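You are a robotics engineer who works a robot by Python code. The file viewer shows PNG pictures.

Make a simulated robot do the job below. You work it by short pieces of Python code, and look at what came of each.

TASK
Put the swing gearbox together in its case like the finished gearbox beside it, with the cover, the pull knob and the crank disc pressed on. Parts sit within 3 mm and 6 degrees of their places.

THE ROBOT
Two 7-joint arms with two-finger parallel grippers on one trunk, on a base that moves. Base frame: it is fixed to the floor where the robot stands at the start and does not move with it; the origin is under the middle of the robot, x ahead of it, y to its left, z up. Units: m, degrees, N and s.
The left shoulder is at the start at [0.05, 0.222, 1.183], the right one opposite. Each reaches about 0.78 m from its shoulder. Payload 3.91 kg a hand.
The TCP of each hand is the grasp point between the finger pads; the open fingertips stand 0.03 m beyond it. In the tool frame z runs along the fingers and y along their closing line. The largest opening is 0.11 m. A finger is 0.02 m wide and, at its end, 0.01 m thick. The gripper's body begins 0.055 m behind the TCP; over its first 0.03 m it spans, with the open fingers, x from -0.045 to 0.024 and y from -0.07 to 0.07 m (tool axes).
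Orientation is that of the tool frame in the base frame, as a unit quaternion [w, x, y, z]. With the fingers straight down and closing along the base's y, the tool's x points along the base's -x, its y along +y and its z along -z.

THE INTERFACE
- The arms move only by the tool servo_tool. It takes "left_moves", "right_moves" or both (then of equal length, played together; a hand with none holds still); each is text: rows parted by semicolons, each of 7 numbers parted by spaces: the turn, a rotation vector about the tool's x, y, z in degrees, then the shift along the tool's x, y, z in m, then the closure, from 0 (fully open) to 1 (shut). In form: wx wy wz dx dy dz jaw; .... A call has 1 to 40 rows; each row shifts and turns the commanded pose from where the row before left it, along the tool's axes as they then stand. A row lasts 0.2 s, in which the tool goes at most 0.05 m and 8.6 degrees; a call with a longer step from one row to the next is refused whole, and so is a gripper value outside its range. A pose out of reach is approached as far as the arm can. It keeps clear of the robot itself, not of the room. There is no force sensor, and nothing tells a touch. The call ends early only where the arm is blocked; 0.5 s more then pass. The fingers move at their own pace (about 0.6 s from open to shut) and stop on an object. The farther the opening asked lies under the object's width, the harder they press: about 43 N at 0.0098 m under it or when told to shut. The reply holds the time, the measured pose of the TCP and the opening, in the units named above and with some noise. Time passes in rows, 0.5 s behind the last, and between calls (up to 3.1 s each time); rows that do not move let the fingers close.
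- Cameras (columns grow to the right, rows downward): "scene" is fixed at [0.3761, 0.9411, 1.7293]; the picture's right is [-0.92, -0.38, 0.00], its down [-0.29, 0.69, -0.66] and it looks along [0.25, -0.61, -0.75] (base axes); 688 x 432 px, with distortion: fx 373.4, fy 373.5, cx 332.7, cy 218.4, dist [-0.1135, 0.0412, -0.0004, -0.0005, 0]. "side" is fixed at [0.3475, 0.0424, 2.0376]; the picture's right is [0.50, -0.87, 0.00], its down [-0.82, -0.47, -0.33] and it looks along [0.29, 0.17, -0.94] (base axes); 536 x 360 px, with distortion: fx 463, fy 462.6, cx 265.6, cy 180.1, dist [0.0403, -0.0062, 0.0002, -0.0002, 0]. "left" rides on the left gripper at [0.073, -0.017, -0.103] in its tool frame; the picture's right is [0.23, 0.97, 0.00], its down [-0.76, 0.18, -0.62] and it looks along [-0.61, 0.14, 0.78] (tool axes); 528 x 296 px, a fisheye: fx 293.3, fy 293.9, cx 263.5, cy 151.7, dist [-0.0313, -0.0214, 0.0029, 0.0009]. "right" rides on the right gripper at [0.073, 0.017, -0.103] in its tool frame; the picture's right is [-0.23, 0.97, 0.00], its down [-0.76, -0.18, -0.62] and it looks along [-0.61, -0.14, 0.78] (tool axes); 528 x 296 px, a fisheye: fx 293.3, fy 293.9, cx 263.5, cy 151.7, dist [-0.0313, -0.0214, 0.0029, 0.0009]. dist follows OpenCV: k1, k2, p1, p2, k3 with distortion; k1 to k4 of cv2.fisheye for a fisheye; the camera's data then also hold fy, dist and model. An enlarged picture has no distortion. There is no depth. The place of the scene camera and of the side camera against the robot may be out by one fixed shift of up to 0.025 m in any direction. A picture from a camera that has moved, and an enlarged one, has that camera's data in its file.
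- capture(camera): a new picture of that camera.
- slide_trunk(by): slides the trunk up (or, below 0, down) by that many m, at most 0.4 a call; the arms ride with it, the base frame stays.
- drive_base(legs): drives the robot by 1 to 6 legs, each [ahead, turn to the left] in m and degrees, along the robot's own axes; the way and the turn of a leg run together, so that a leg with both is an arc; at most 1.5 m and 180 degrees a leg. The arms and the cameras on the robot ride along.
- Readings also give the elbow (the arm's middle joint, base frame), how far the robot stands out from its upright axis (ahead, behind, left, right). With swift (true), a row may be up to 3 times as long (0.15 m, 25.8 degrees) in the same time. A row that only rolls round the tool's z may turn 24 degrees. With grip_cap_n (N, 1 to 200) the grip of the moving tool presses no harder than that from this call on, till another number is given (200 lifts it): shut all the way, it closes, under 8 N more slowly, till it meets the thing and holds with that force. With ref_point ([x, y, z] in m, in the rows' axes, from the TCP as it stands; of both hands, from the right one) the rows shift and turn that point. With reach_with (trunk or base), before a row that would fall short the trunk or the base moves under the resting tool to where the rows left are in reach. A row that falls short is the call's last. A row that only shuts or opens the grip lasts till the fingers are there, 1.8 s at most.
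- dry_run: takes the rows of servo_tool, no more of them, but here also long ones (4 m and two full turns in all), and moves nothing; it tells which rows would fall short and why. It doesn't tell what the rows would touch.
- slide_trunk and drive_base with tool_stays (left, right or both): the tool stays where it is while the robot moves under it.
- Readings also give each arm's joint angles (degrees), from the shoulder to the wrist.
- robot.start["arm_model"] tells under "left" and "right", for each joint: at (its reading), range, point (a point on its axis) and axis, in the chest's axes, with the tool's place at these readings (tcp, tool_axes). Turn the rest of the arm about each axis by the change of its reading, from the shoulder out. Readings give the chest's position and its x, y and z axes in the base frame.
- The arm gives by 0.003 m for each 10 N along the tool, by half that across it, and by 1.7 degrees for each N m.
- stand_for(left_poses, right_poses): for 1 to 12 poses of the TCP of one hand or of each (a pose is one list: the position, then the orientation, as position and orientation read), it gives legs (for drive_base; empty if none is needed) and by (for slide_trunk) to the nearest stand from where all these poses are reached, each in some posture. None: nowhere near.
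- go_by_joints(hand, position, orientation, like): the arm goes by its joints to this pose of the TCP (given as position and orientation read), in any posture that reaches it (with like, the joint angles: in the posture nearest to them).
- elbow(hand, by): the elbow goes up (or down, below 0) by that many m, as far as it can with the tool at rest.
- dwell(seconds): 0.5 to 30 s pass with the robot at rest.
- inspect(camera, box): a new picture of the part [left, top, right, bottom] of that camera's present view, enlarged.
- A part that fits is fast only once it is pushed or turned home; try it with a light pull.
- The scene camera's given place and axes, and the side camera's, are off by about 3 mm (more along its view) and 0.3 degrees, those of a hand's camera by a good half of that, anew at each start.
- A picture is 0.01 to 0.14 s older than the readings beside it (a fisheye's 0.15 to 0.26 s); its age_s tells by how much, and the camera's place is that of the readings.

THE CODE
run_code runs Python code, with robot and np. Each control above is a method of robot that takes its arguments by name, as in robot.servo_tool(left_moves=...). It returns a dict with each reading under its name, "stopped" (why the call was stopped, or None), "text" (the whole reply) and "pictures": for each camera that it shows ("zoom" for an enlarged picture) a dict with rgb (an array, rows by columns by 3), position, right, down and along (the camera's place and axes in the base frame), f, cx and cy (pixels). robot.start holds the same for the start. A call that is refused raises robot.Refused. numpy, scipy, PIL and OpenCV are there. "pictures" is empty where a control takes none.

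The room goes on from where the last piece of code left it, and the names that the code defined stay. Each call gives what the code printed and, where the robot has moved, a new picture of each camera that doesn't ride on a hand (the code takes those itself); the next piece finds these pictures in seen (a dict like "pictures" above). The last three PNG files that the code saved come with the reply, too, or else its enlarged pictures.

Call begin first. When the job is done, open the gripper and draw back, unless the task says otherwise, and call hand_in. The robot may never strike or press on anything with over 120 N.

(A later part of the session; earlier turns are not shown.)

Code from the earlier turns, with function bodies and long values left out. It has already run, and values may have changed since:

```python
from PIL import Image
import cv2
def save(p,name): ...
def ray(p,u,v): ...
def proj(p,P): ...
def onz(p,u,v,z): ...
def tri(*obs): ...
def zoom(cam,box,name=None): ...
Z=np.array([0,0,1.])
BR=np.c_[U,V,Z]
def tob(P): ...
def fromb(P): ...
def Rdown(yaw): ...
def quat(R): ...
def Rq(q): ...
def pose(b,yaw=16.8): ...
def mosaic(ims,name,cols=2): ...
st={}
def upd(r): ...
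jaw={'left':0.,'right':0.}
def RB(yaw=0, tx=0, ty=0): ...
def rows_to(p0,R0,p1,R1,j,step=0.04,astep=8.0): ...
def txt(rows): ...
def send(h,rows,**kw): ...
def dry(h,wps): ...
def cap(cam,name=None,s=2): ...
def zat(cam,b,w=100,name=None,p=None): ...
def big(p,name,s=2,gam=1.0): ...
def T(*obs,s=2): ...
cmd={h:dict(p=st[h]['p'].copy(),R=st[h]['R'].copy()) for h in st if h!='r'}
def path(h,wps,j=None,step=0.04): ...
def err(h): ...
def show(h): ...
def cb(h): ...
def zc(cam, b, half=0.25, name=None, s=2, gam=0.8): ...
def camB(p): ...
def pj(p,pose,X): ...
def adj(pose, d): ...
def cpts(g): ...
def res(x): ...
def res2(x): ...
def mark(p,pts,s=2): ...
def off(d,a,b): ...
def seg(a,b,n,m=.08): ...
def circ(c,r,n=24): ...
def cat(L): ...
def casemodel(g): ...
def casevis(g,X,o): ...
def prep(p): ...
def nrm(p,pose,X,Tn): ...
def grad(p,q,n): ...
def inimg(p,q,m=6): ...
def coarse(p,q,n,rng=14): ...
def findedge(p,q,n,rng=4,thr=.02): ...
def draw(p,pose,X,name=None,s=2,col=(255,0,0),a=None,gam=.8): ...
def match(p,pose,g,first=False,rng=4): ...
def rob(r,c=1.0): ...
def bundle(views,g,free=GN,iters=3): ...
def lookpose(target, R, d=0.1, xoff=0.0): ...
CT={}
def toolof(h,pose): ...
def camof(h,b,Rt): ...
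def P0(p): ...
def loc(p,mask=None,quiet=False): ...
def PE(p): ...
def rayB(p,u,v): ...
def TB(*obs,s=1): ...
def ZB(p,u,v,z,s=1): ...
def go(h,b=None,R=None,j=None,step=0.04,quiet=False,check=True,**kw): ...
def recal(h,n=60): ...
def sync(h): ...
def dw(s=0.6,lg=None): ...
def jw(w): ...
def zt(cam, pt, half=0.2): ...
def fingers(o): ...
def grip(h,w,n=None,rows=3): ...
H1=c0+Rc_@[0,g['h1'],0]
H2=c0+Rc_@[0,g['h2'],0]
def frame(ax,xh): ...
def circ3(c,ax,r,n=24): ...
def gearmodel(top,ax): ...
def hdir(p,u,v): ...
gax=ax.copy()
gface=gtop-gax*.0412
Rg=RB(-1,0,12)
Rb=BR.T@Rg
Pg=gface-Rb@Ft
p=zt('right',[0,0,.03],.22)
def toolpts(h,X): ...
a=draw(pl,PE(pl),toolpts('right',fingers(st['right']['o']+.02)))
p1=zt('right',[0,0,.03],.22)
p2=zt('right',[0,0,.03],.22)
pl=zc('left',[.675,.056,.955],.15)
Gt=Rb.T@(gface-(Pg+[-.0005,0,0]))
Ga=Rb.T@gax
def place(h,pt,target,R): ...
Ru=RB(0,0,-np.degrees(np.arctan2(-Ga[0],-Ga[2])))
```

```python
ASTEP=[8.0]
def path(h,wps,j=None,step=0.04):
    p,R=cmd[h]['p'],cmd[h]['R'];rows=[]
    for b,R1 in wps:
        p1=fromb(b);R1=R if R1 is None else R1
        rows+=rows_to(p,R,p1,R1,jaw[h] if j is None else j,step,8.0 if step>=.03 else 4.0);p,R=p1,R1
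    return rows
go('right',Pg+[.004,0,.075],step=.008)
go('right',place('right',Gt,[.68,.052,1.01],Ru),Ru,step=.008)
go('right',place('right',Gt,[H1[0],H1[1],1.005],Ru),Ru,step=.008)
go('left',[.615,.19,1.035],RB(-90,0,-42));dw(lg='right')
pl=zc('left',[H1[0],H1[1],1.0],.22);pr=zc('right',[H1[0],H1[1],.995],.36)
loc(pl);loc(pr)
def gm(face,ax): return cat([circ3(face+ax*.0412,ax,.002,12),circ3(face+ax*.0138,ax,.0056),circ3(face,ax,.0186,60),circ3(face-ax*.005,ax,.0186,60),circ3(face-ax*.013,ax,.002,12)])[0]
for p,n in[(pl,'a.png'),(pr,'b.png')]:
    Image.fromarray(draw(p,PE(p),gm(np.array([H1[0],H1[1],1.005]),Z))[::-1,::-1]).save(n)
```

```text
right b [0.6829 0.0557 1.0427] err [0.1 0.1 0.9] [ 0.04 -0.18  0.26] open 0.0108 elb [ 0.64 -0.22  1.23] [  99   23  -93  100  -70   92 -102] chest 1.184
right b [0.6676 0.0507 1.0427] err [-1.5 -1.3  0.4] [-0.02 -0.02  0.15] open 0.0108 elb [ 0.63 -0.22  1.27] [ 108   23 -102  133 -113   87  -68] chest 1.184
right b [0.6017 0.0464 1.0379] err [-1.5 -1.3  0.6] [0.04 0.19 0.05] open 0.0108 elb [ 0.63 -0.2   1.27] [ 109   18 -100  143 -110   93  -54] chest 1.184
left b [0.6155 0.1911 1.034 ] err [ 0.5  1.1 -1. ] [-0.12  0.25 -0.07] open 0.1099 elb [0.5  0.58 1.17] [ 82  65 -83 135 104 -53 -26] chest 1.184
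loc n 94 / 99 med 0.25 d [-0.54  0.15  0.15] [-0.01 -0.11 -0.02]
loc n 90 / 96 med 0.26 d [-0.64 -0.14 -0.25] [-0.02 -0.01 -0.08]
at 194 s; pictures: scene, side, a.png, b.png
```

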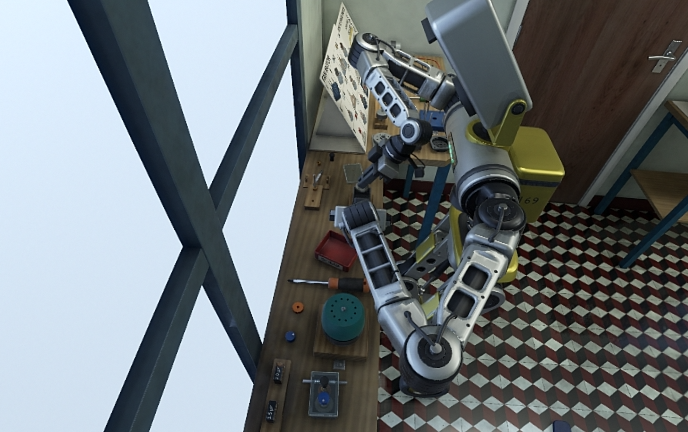

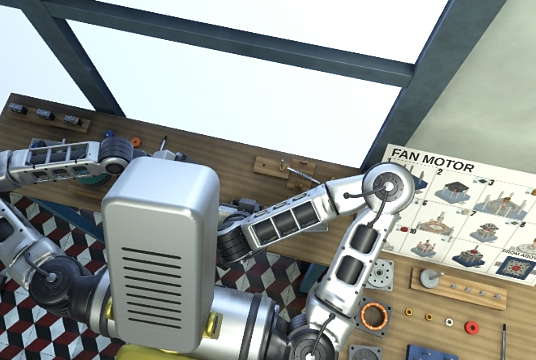

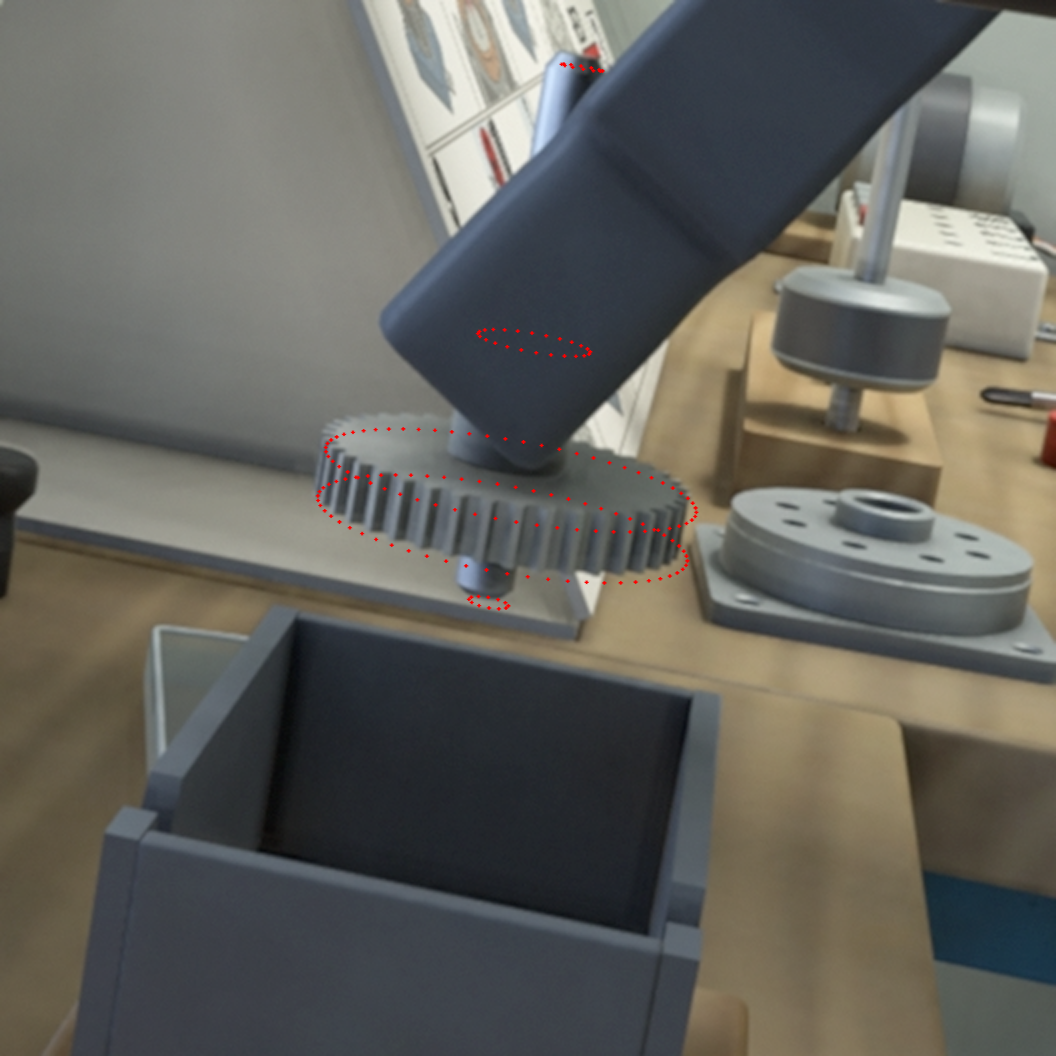

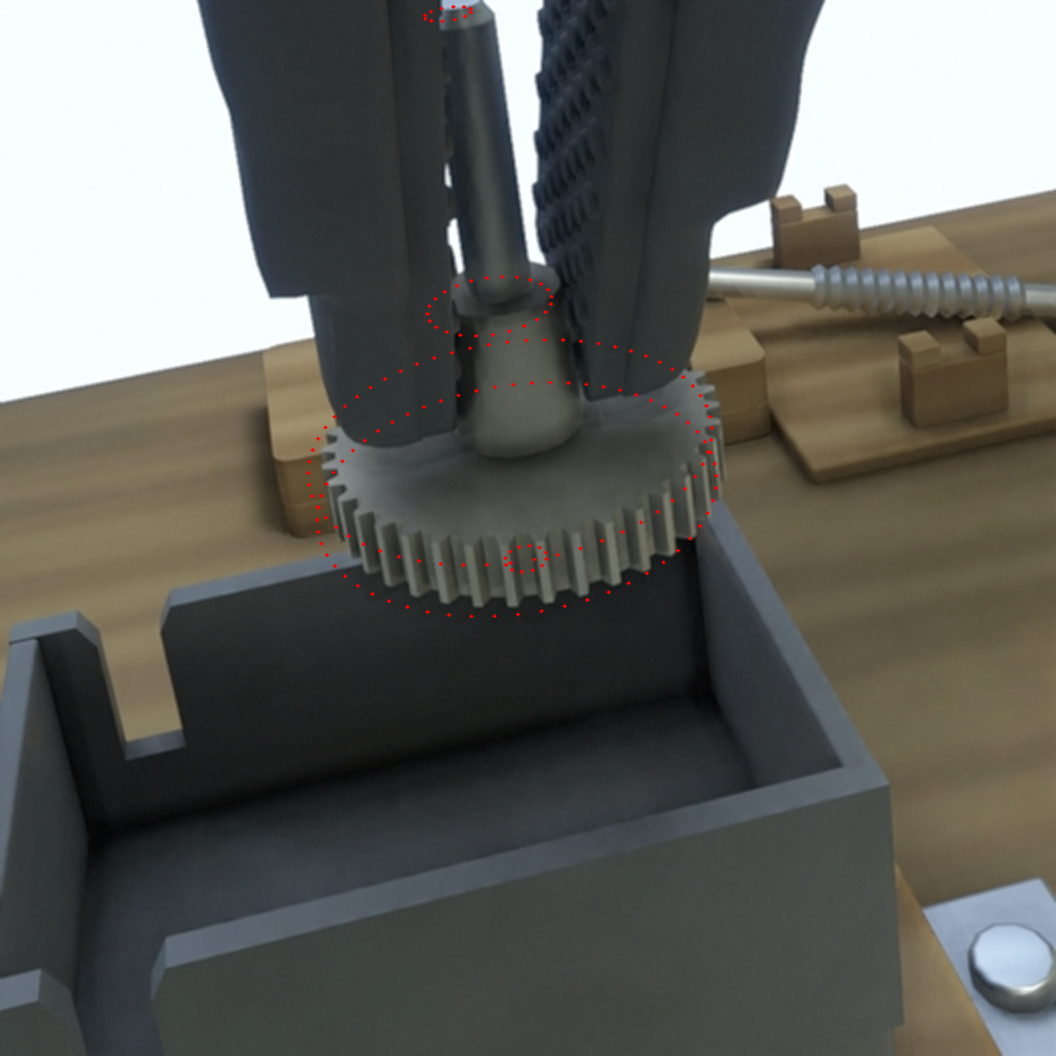

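```python
def TF(*obs): return TB(*[(p,1056-u,1056-v) for p,u,v in obs],s=2)
top,e=TF((pl,578,54),(pr,462,2));print(top,e)
face,e=TF((pl,507,465),(pr,520,436));print(face,e)
axm=(top-face)/np.linalg.norm(top-face);print(axm,np.linalg.norm(top-face),(face-H1)*1000)
def sil(p,c,ax,r,s0,s1,n=12):
    o=PE(p)[0];E=[]
    d=c-o;d-=ax*(d@ax);D_=np.linalg.norm(d);d/=D_;w=np.cross(ax,d);k=r/D_
    for sg in(-1,1):
        q=c+r*(sg*w*np.sqrt(1-k*k)-d*k);E.append(seg(q+ax*s0,q+ax*s1,n,0))
    return cat(E)
def flip(a): return np.ascontiguousarray(a[::-1,::-1])
ims=[]
for p in(pl,pr):
    X=np.vstack([gm(face,axm),sil(p,face,axm,.003,.014,.040)[0],sil(p,face,axm,.003,-.012,-.006,5)[0],sil(p,face,axm,.006,0,.013,8)[0]])
    ims.append(flip(draw(p,PE(p),X))[0:680,250:780])
mosaic(ims,'a.png')
```

```text
[0.6147 0.0463 1.0471] [0.26, 0.26]
[0.6145 0.0465 1.0055] [0.53, 0.53]
[ 0.0065 -0.0058  1.    ] 0.04162316611022664 [   0.3607   -1.1672 1005.4825]
at 194 s; pictures: a.png
```

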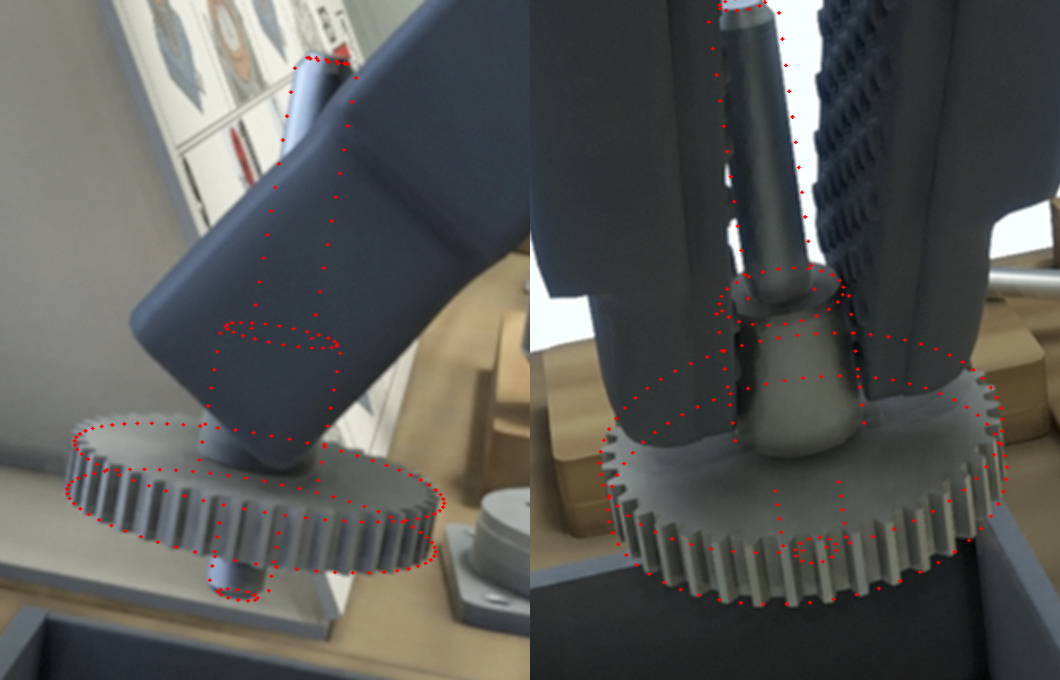

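```python
bt,Rt=toolof('right',pr['pose']);Gt=Rt.T@(face-bt);Ga=Rt.T@axm;print(Gt,Ga,(bt-cb('right'))*1000)
def held(h,pt,ax,b=None,half=.38,mask=None):
    dw(lg=h);p=zc(h,[.614,.058,.975] if b is None else b,half);po=loc(p,mask);bt,Rt=toolof(h,po);X=bt+Rt@pt
    print('held at',X,'axis',Rt@ax,'true-cmd',((bt-cb(h))*1000).round(2));return X,p
def shift(h,d,step=.004,**kw): return go(h,cb(h)+np.array(d),step=step,check=False,**kw)
shift('right',np.array([H1[0],H1[1],.985])-face,step=.004)
X,p=held('right',Gt,Ga)
shift('right',np.array([H1[0],H1[1],.9695])-X,step=.003)
X,p=held('right',Gt,Ga);print((X-H1)*1000)
pl=zc('left',[H1[0],H1[1],.985],.22);loc(pl)
mosaic([flip(draw(q,PE(q),gm(X,Z),s=1)) for q in(pl,p)],'a.png')
```

```text
[ 0.0092 -0.0002  0.0317] [-0.5644 -0.0071 -0.8255] [ 1.0991 -0.9315 -0.3698]
right b [0.6042 0.0488 1.0154] err [ 1.3 -0.  -1.4] [0.02 0.08 0.04] open 0.0108 elb [ 0.64 -0.19  1.26] [ 106   16 -103  143 -115   93  -52] chest 1.184
loc n 87 / 106 med 0.47 d [0.71 0.29 0.92] [ 0.03  0.05 -0.02]
held at [0.6138 0.0484 0.9851] axis [ 0.0073 -0.006   1.    ] true-cmd [ 0.81 -0.3  -0.28]
right b [0.6037 0.0485 1.0024] err [0.5 0.3 1.2] [-0.08  0.1   0.01] open 0.0108 elb [ 0.64 -0.18  1.25] [ 104   16 -106  143 -119   93  -51] chest 1.184
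loc n 76 / 99 med 0.48 d [0.39 0.2  0.65] [-0.04  0.04 -0.03]
held at [0.6141 0.0481 0.9695] axis [ 0.0089 -0.0071  0.9999] true-cmd [ 0.87  0.04 -0.24]
[  0.0166   0.3705 969.5241]
loc n 86 / 94 med 0.26 d [-0.53  0.18  0.28] [-0.01 -0.1  -0.01]
at 198 s; pictures: scene, side, a.png
```

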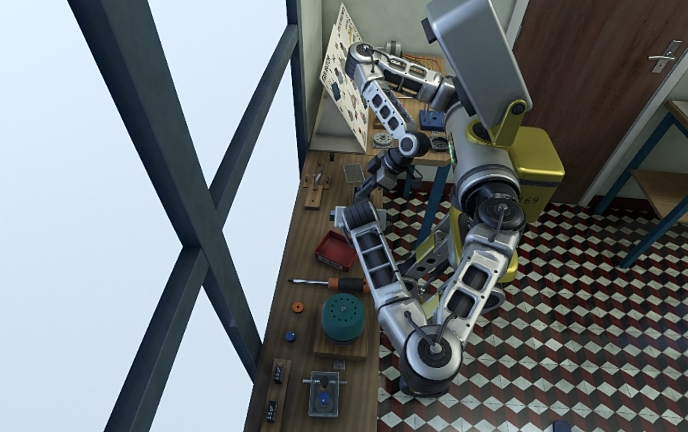

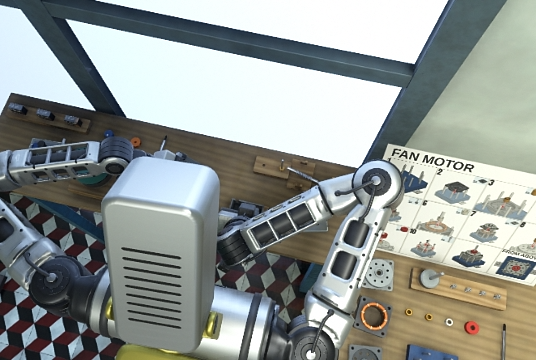

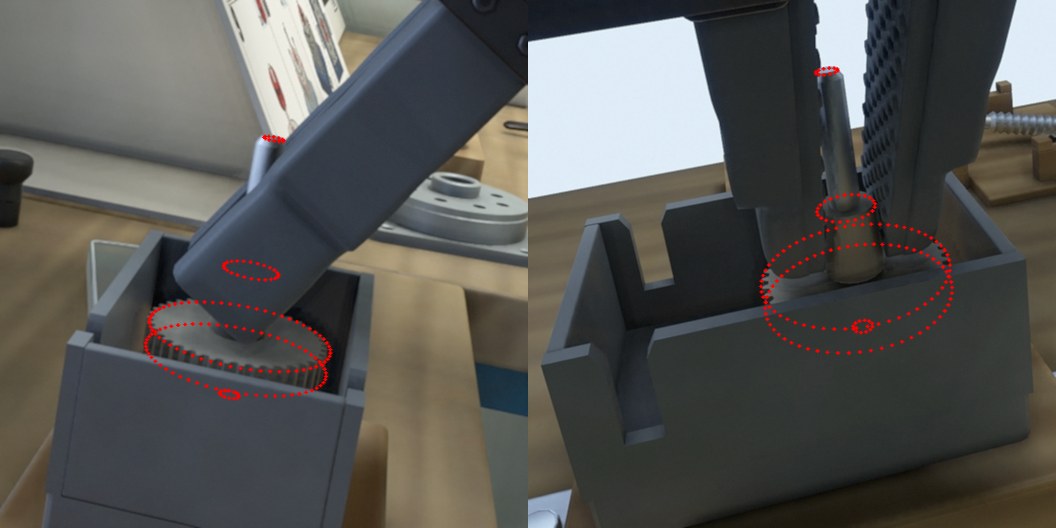

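```python
shift('right',[0,-.0003,-.009],step=.0015)
X,p=held('right',Gt,Ga);print((X-H1)*1000)
pl=zc('left',[H1[0],H1[1],.985],.22);loc(pl)
mosaic([flip(draw(q,PE(q),gm(X,Z),s=1)) for q in(pl,p)],'a.png')
```

```text
right b [0.6026 0.0491 0.9929] err [-0.6  1.2  0.7] [0.08 0.18 0.3 ] open 0.0108 elb [ 0.64 -0.18  1.24] [ 103   15 -108  143 -120   92  -50] chest 1.184
loc n 78 / 91 med 0.26 d [0.14 0.81 0.57] [-0.04  0.01 -0.02]
held at [0.6137 0.0478 0.9605] axis [ 0.0104 -0.0074  0.9999] true-cmd [ 0.54  0.04 -0.27]
[ -0.3638   0.0891 960.4799]
loc n 85 / 95 med 0.26 d [-0.49  0.08  0.11] [-0.03 -0.12 -0.03]
at 200 s; pictures: scene, side, a.png
```

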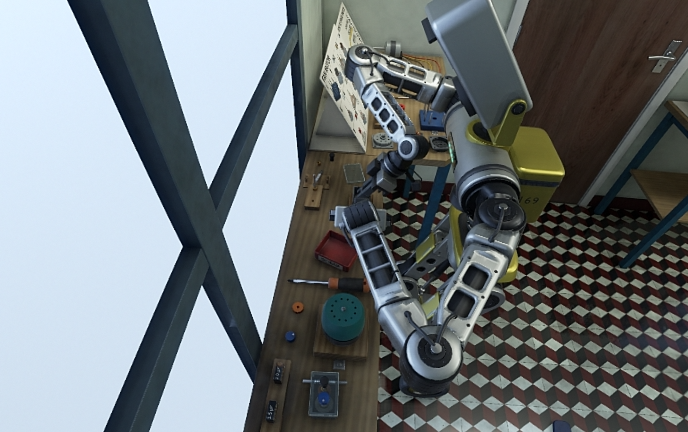

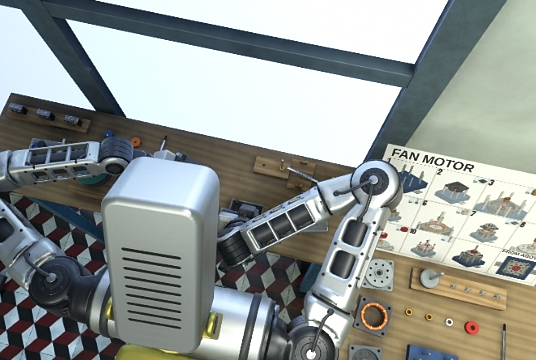

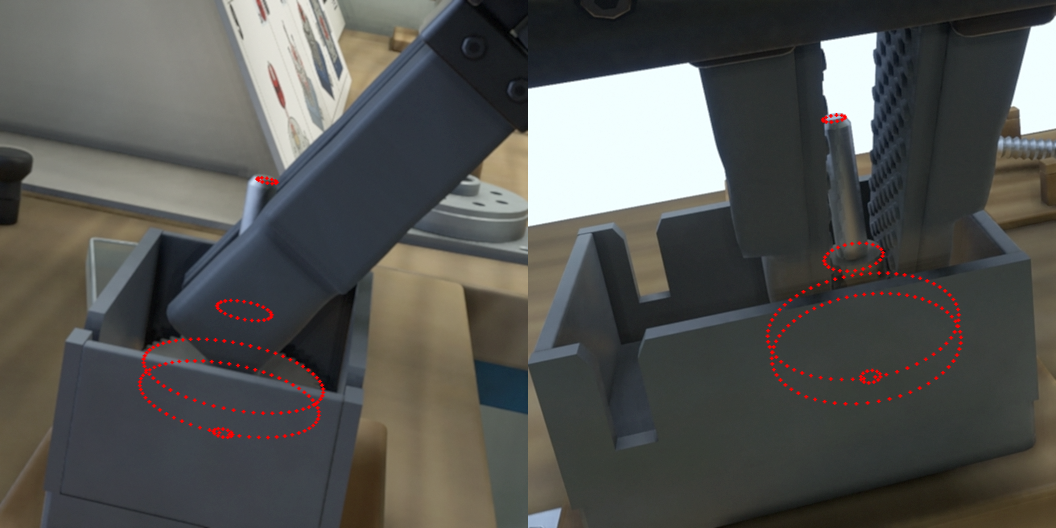

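```python
shift('right',[.0002,0,-.0015],step=.001)
grip('right',.0165,None,4);dw()
shift('right',[-.004,0,.02],step=.004);shift('right',[-.005,0,.04],step=.01)
go('left',[.61,.21,1.05],RB(-90,0,-35))
go('right',[.63,.055,1.075],RB(0),j=jw(.05));dw(lg='right')
pr=zc('right',[.614,.055,.97],.24);loc(pr)
pl=zc('left',[H1[0],H1[1],.985],.15);loc(pl)
Xs=gm(np.array([H1[0],H1[1],.9587]),Z)
big(pr,'a.png');mosaic([flip(draw(q,PE(q),Xs,s=1)) for q in(pl,pr)],'b.png')
```

```text
right b [0.6015 0.0479 0.9905] err [-1.9 -0.  -0.2] [-0.1  -0.01  0.01] open 0.0108 elb [ 0.64 -0.18  1.24] [ 103   15 -108  143 -121   93  -50] chest 1.184
right opening 0.0167
right b [0.5995 0.0474 1.0092] err [ 0.1 -0.6 -1.5] [-0.04  0.09  0.26] open 0.0167 elb [ 0.64 -0.18  1.26] [ 105   16 -104  144 -116   94  -50] chest 1.184
right b [0.5945 0.0486 1.0495] err [ 0.2  0.7 -1.2] [ 0.11 -0.04 -0.29] open 0.0167 elb [ 0.63 -0.19  1.28] [ 110   17  -97  144 -107   94  -52] chest 1.186
left b [0.6104 0.2091 1.0496] err [ 0.4 -0.9 -0.4] [-0.01  0.11  0.05] open 0.1099 elb [0.5  0.58 1.18] [ 87  65 -82 136 106 -62 -22] chest 1.186
right b [0.6309 0.0538 1.0745] err [ 0.9 -1.2 -0.5] [ 0.16  0.32 -0.  ] open 0.0505 elb [ 0.63 -0.23  1.25] [104  26 -88 118 -75  91 -87] chest 1.186
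loc n 108 / 129 med 0.27 d [0.21 0.4  1.08] [-0.1  -0.    0.02]
loc n 106 / 114 med 0.48 d [ 0.52 -0.27  0.32] [ 0.11  0.09 -0.02]
at 209 s; pictures: scene, side, a.png, b.png
```

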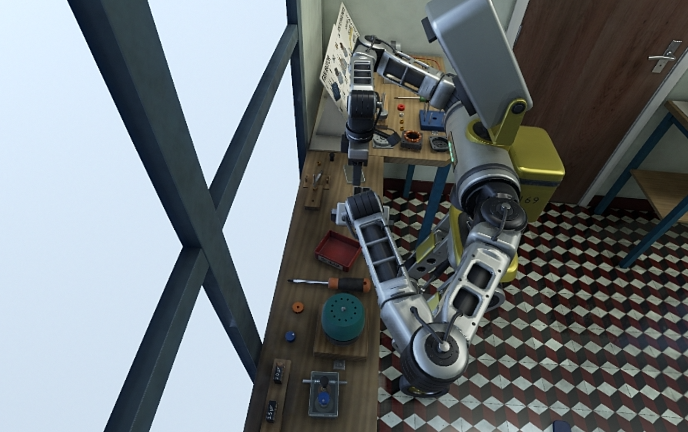

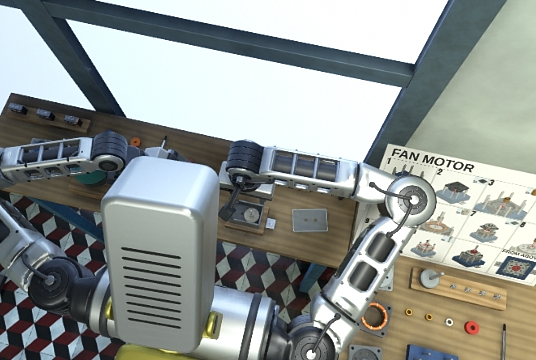

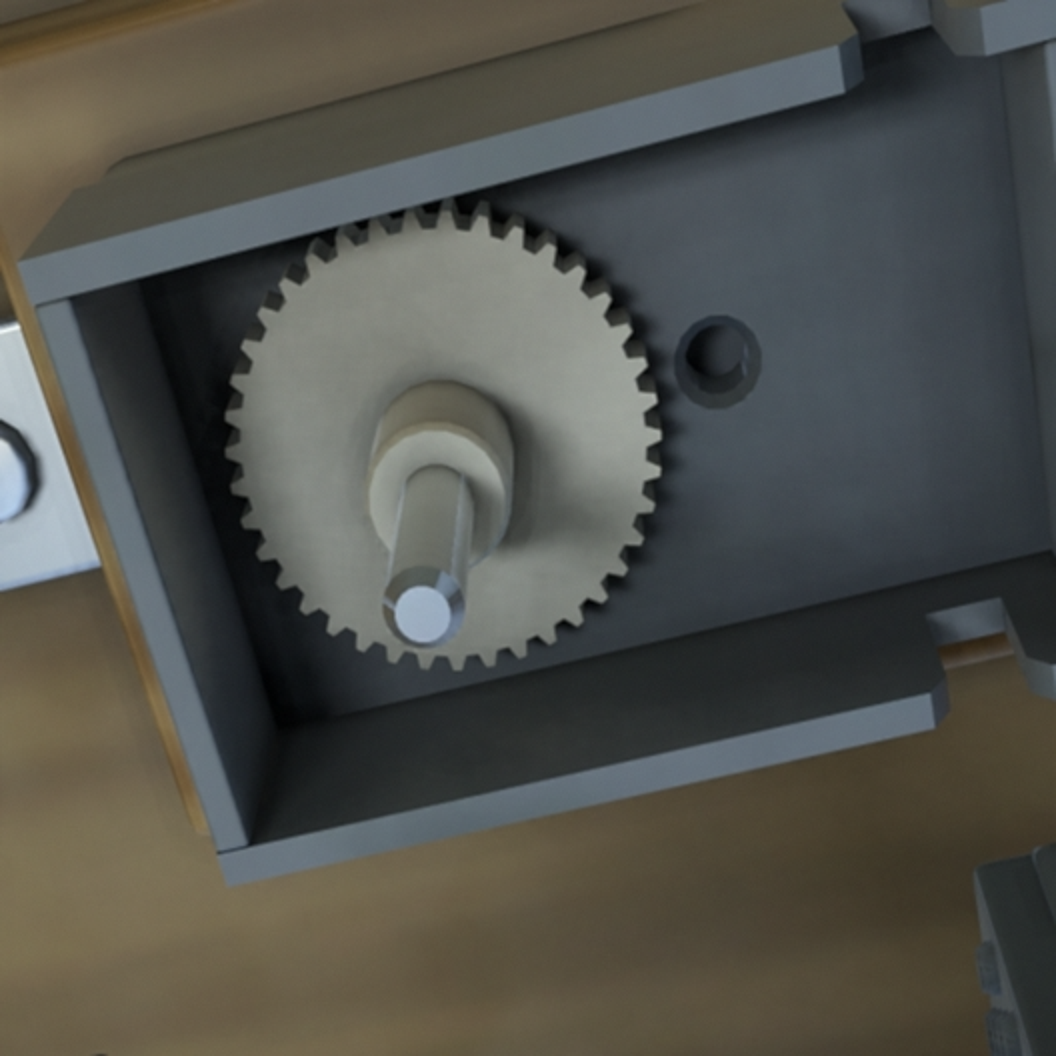

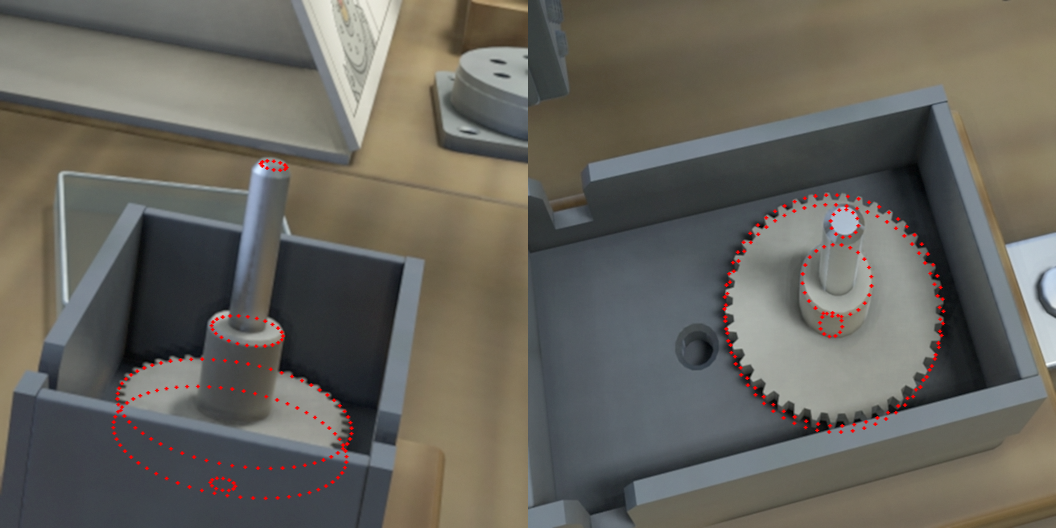

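```python
def ortho(p,c,half=.022,n=440):
    # top view of the plane z=c[2]: up = +u, left = +v
    t=np.linspace(half,-half,n);uu,vv=np.meshgrid(t,t,indexing='ij');X=np.c_[c[0]+uu.ravel(),c[1]+vv.ravel(),np.full(n*n,c[2])]
    q=pj(p,PE(p),X).reshape(n,n,2).astype(np.float32);a=cv2.remap(p['rgb'],q[...,0],q[...,1],cv2.INTER_CUBIC)
    a=(255*(a/255.)**.7).astype(np.uint8);cv2.line(a,(0,n//2),(n,n//2),(255,0,0),1);cv2.line(a,(n//2,0),(n//2,n),(255,0,0),1);return a
prG=pr
go('right',[.7532,.0047,1.06],RB(0),j=jw(.016));dw(lg='right')
p=zt('right',[0,0,.075],.2)
a=draw(p,CT['right'],fingers(st['right']['o']));draw(p,PE(p),cat([circ((.7532,.0047,.9971),.0016),circ((.7532,.0047,.9445),.0065,30)])[0],'a.png',a=a,col=(0,255,0))
mosaic([ortho(prG,[H1[0],H1[1],.9587],.026,520),ortho(p,[.7532,.0047,.9445],.01,520)],'b.png')
```

```text
right b [0.7547 0.005  1.0586] err [ 1.5  0.3 -1.4] [0.05 0.34 0.22] open 0.0157 elb [ 0.62 -0.25  1.23] [ 100   29  -91   95  -81   93 -114] chest 1.184
at 211 s; pictures: scene, side, a.png, b.png
```

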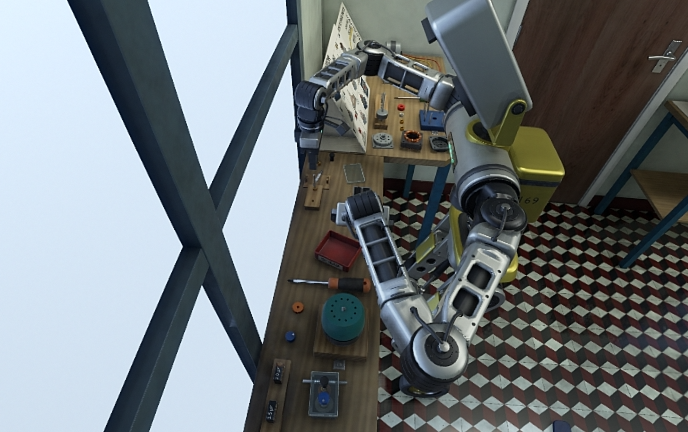

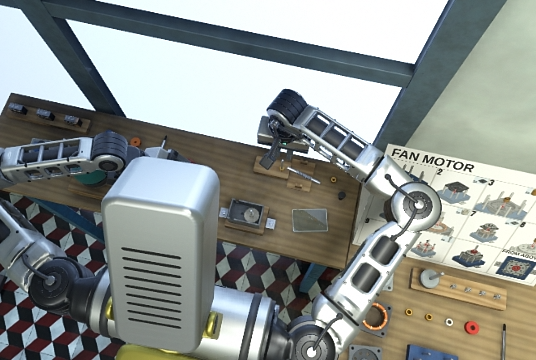

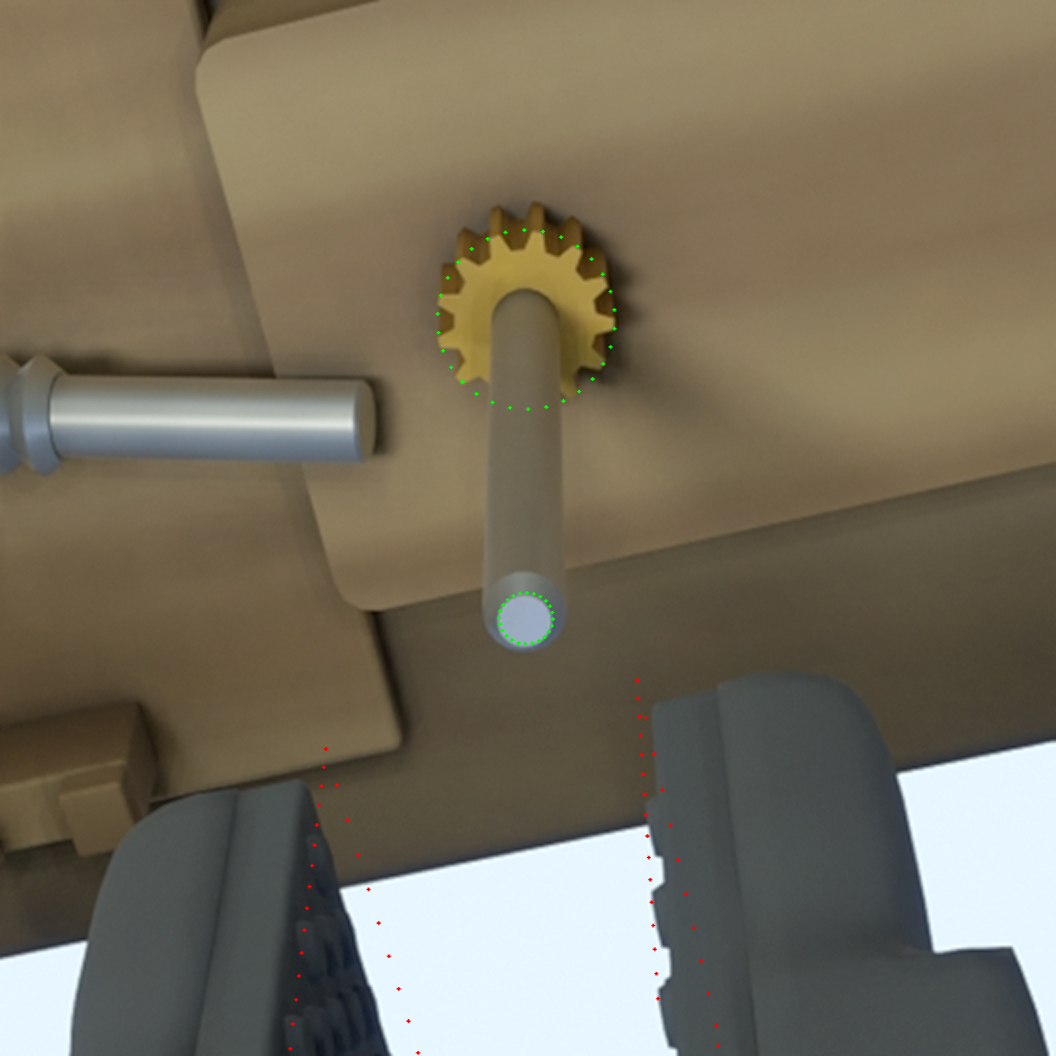

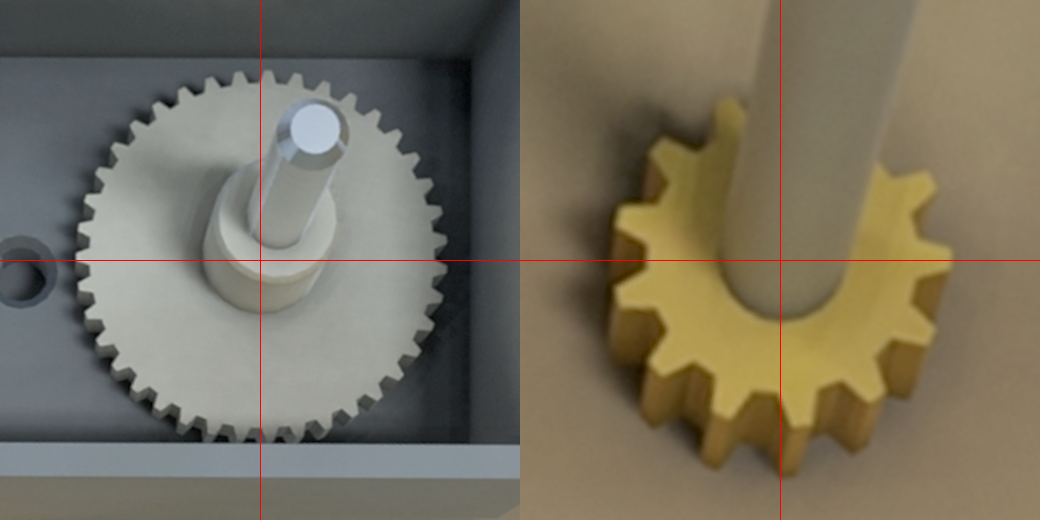

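```python
go('right',[.7532,.0047,.9975],step=.01);dw(lg='right')
grip('right',0,35,6);dw()
pb=zt('right',[0,0,.04],.25)
go('right',[.7532,.0047,1.012],step=.003);go('right',[.7532,.0047,1.03],step=.006);dw(1.0,lg='right')
pc=zt('right',[0,0,.04],.25);print(st['right']['o'])
mosaic([pb,pc],'a.png')
```

```text
right b [0.7538 0.0045 0.9976] err [ 0.6 -0.2  0.1] [0.13 0.1  0.11] open 0.0157 elb [ 0.62 -0.25  1.2 ] [  94   30  -94   97  -87   87 -113] chest 1.184
right opening 0.0038
right b [0.7532 0.005  1.0124] err [-0.   0.3  0.4] [0.13 0.1  0.11] open 0.0038 elb [ 0.62 -0.25  1.21] [  95   30  -94   97  -86   89 -113] chest 1.184
right b [0.7548 0.0033 1.0284] err [ 1.6 -1.4 -1.6] [0.13 0.1  0.11] open 0.0038 elb [ 0.62 -0.25  1.22] [  97   30  -92   97  -84   90 -113] chest 1.184
0.0038
at 219 s; pictures: scene, side, a.png
```

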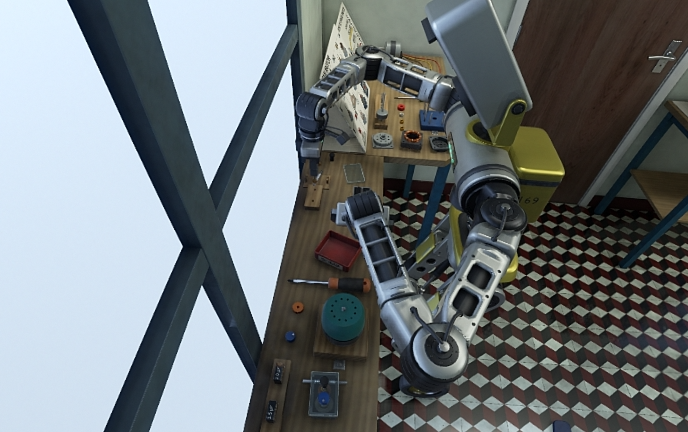

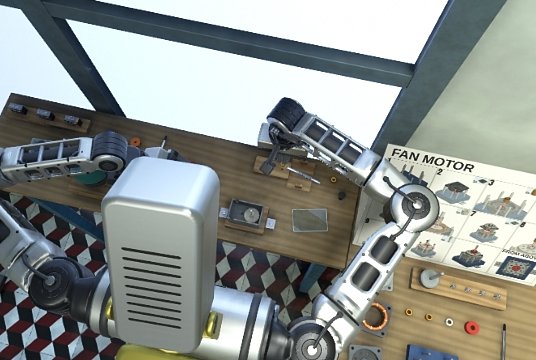

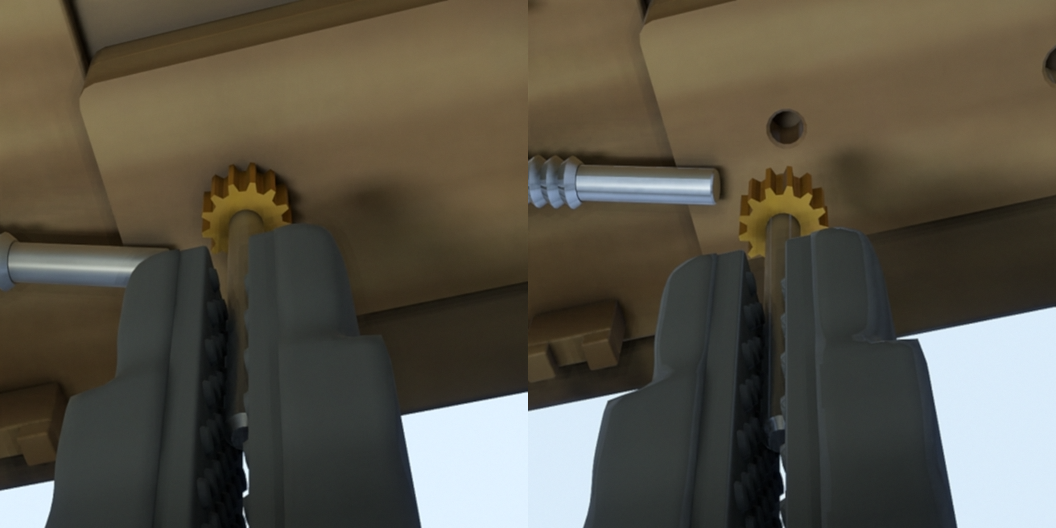

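```python
Rp=RB(-13.8)
go('right',[.70,.0717,1.03],Rp,step=.008);go('right',[.69,.0717,1.06],step=.008);go('right',[H2[0],H2[1],1.06],step=.008)
go('left',[.615,.21,1.035],RB(-90,0,-42));dw(lg='right')
pl=zc('left',[H2[0],H2[1],1.0],.22);pr=zc('right',[H2[0],H2[1],.99],.36)
loc(pl);loc(pr)
def pm(p,face,ax): return np.vstack([cat([circ3(face+ax*.0526,ax,.0016,12),circ3(face,ax,.0065),circ3(face-ax*.007,ax,.0065),circ3(face-ax*.015,ax,.0016,12)])[0],sil(p,face,ax,.0024,0,.05)[0]])
for p,n in[(pl,'a.png'),(pr,'b.png')]:
    Image.fromarray(flip(draw(p,PE(p),pm(p,np.array([H2[0],H2[1],1.007]),Z)))).save(n)
```

```text
right b [0.7021 0.0714 1.0291] err [ 2.1 -0.3 -0.9] [ 0.19 -0.17 -0.14] open 0.0038 elb [ 0.64 -0.21  1.23] [ 99  21 -94 103 -82  88 -85] chest 1.184
right b [0.6905 0.0711 1.0594] err [ 0.5 -0.6 -0.6] [ 0.19 -0.17 -0.14] open 0.0038 elb [ 0.64 -0.21  1.24] [102  21 -91 104 -79  90 -83] chest 1.184
right b [0.6136 0.0709 1.059 ] err [-0.6 -0.8 -1. ] [ 0.19 -0.17 -0.14] open 0.0038 elb [ 0.63 -0.22  1.25] [103  22 -89 120 -77  89 -68] chest 1.184
left b [0.6158 0.2106 1.0352] err [0.8 0.6 0.2] [-0.09  0.28 -0.01] open 0.1099 elb [0.48 0.59 1.17] [ 82  69 -83 135 108 -54 -31] chest 1.184
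loc n 86 / 98 med 0.48 d [-0.5  -0.97  0.45] [ 0.05 -0.12 -0.05]
loc n 128 / 156 med 0.27 d [-0.21 -0.26 -0.01] [ 0.09  0.02 -0.06]
at 227 s; pictures: scene, side, a.png, b.png
```

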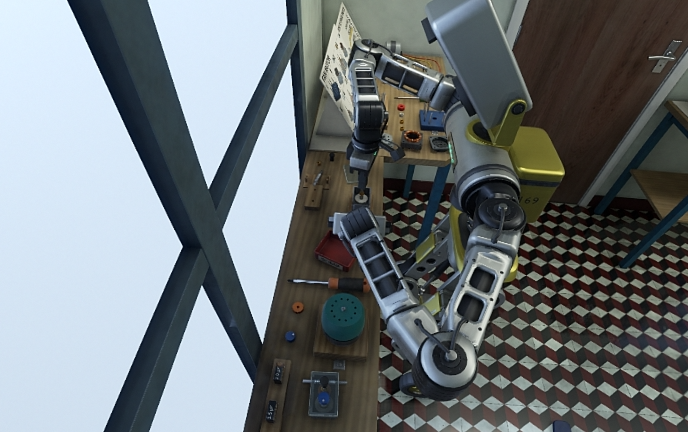

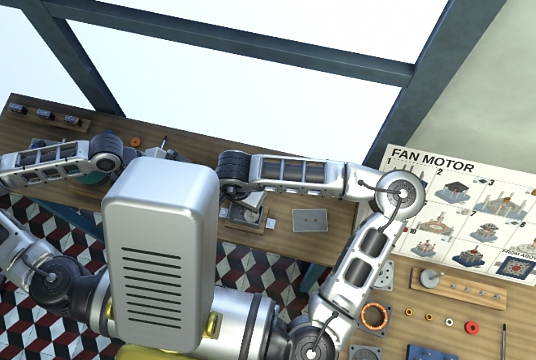

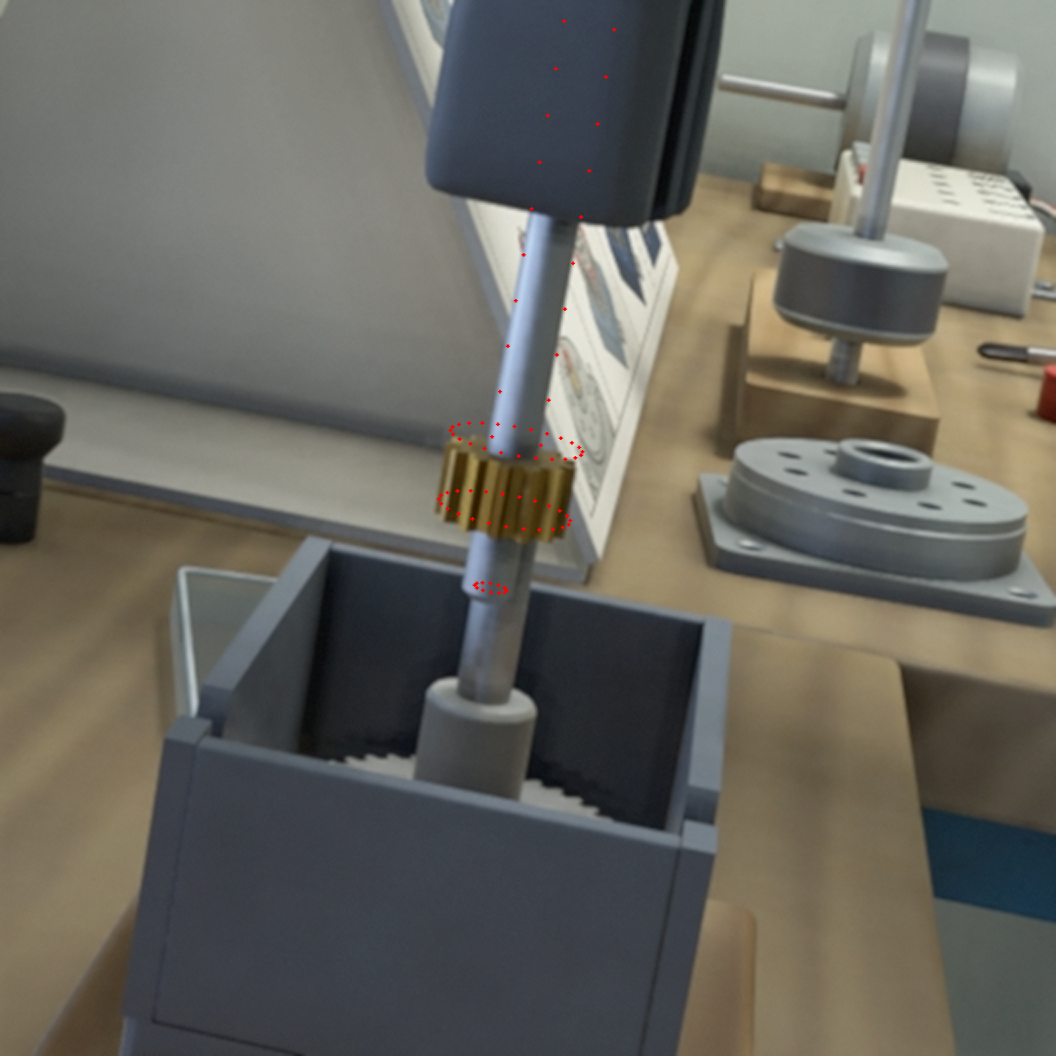

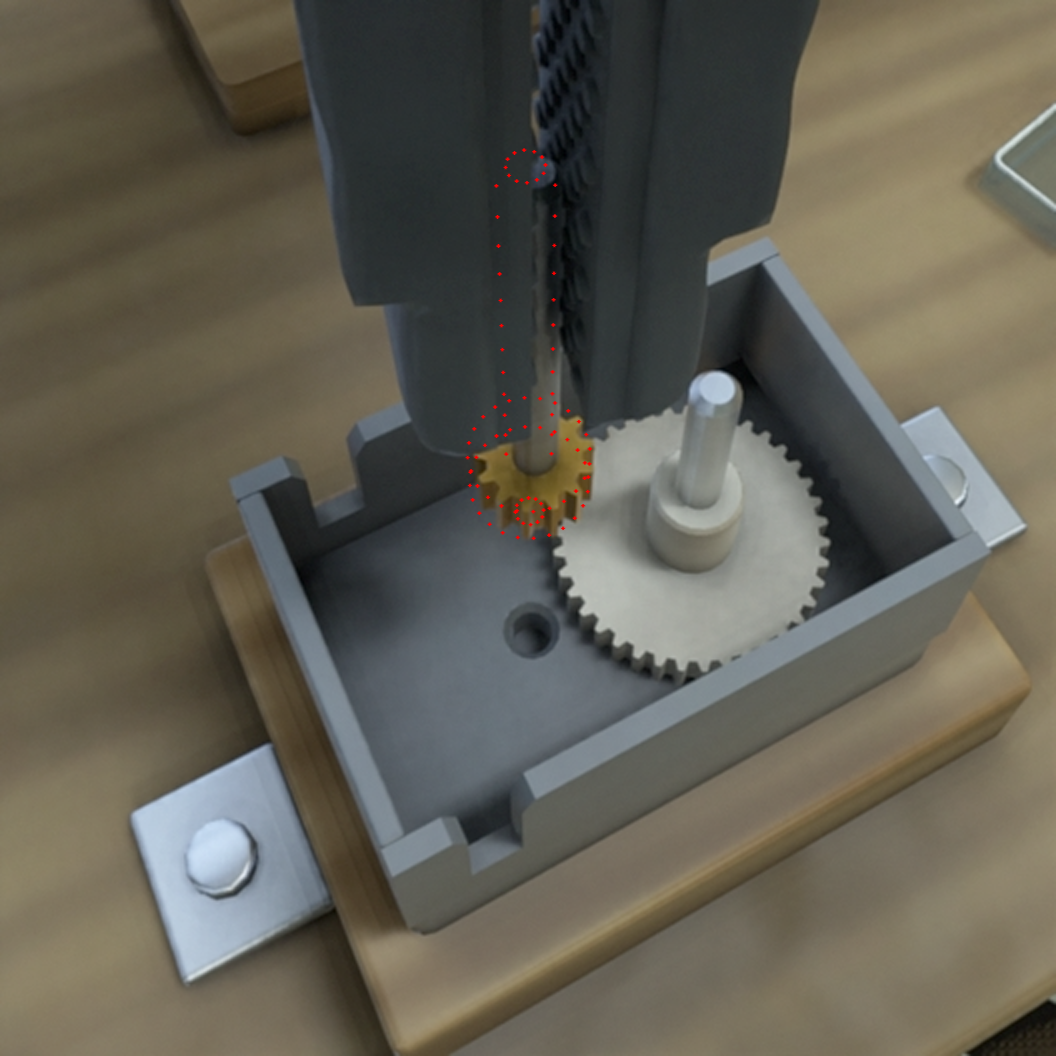

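```python
face,e=TF((pl,510,451),(pr,535,461));print(face,e,(face-H2)*1000)
bt,Rt=toolof('right',pr['pose']);Gt=Rt.T@(face-bt);Ga=np.array([0,0,-1.]);print(Gt,(bt-cb('right'))*1000)
shift('right',np.array([H2[0],H2[1],.985])-face,step=.005)
X,p=held('right',Gt,Ga)
shift('right',np.array([H2[0],H2[1],.9705])-X,step=.003)
X,p=held('right',Gt,Ga);print((X-H2)*1000)
pl=zc('left',[H2[0],H2[1],.985],.22);loc(pl)
mosaic([flip(draw(q,PE(q),pm(q,np.array([H2[0],H2[1],X[2]]),Z),s=1)) for q in(pl,p)],'a.png')
pz=zc('right',[H2[0],H2[1]-.004,.962],.1);pz['pose']=p['pose'];Image.fromarray(flip(pz['rgb'])).save('b.png')
```

```text
[0.6143 0.0712 1.0056] [0.49, 0.49] [   0.0372   -0.5334 1005.5868]
[-0.     -0.0001  0.0531] [-0.0277 -0.5984 -1.3495]
right b [0.6136 0.0722 1.0384] err [-0.6  0.  -1. ] [ 0.19 -0.17 -0.14] open 0.0038 elb [ 0.63 -0.22  1.24] [101  22 -91 120 -80  88 -68] chest 1.184
loc n 120 / 145 med 0.25 d [-0.27  0.02  0.23] [ 0.02 -0.04  0.03]
held at [0.6148 0.0719 0.9852] axis [-0.0018 -0.0033  1.    ] true-cmd [ 0.54 -0.33 -1.17]
right b [0.6152 0.0728 1.0245] err [ 1.6  0.8 -0.2] [ 0.19 -0.17 -0.14] open 0.0038 elb [ 0.63 -0.22  1.23] [ 99  22 -92 120 -82  86 -68] chest 1.184
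loc n 98 / 116 med 0.31 d [-0.81 -0.54  1.26] [ 0.02 -0.07  0.05]
held at [0.6144 0.0718 0.971 ] axis [-0.0009 -0.0018  1.    ] true-cmd [ 0.74 -0.11 -0.65]
[  0.1579   0.1413 971.0197]
loc n 94 / 105 med 0.49 d [-0.48 -0.97  0.53] [ 0.06 -0.12 -0.05]
at 231 s; pictures: scene, side, a.png, b.png
```

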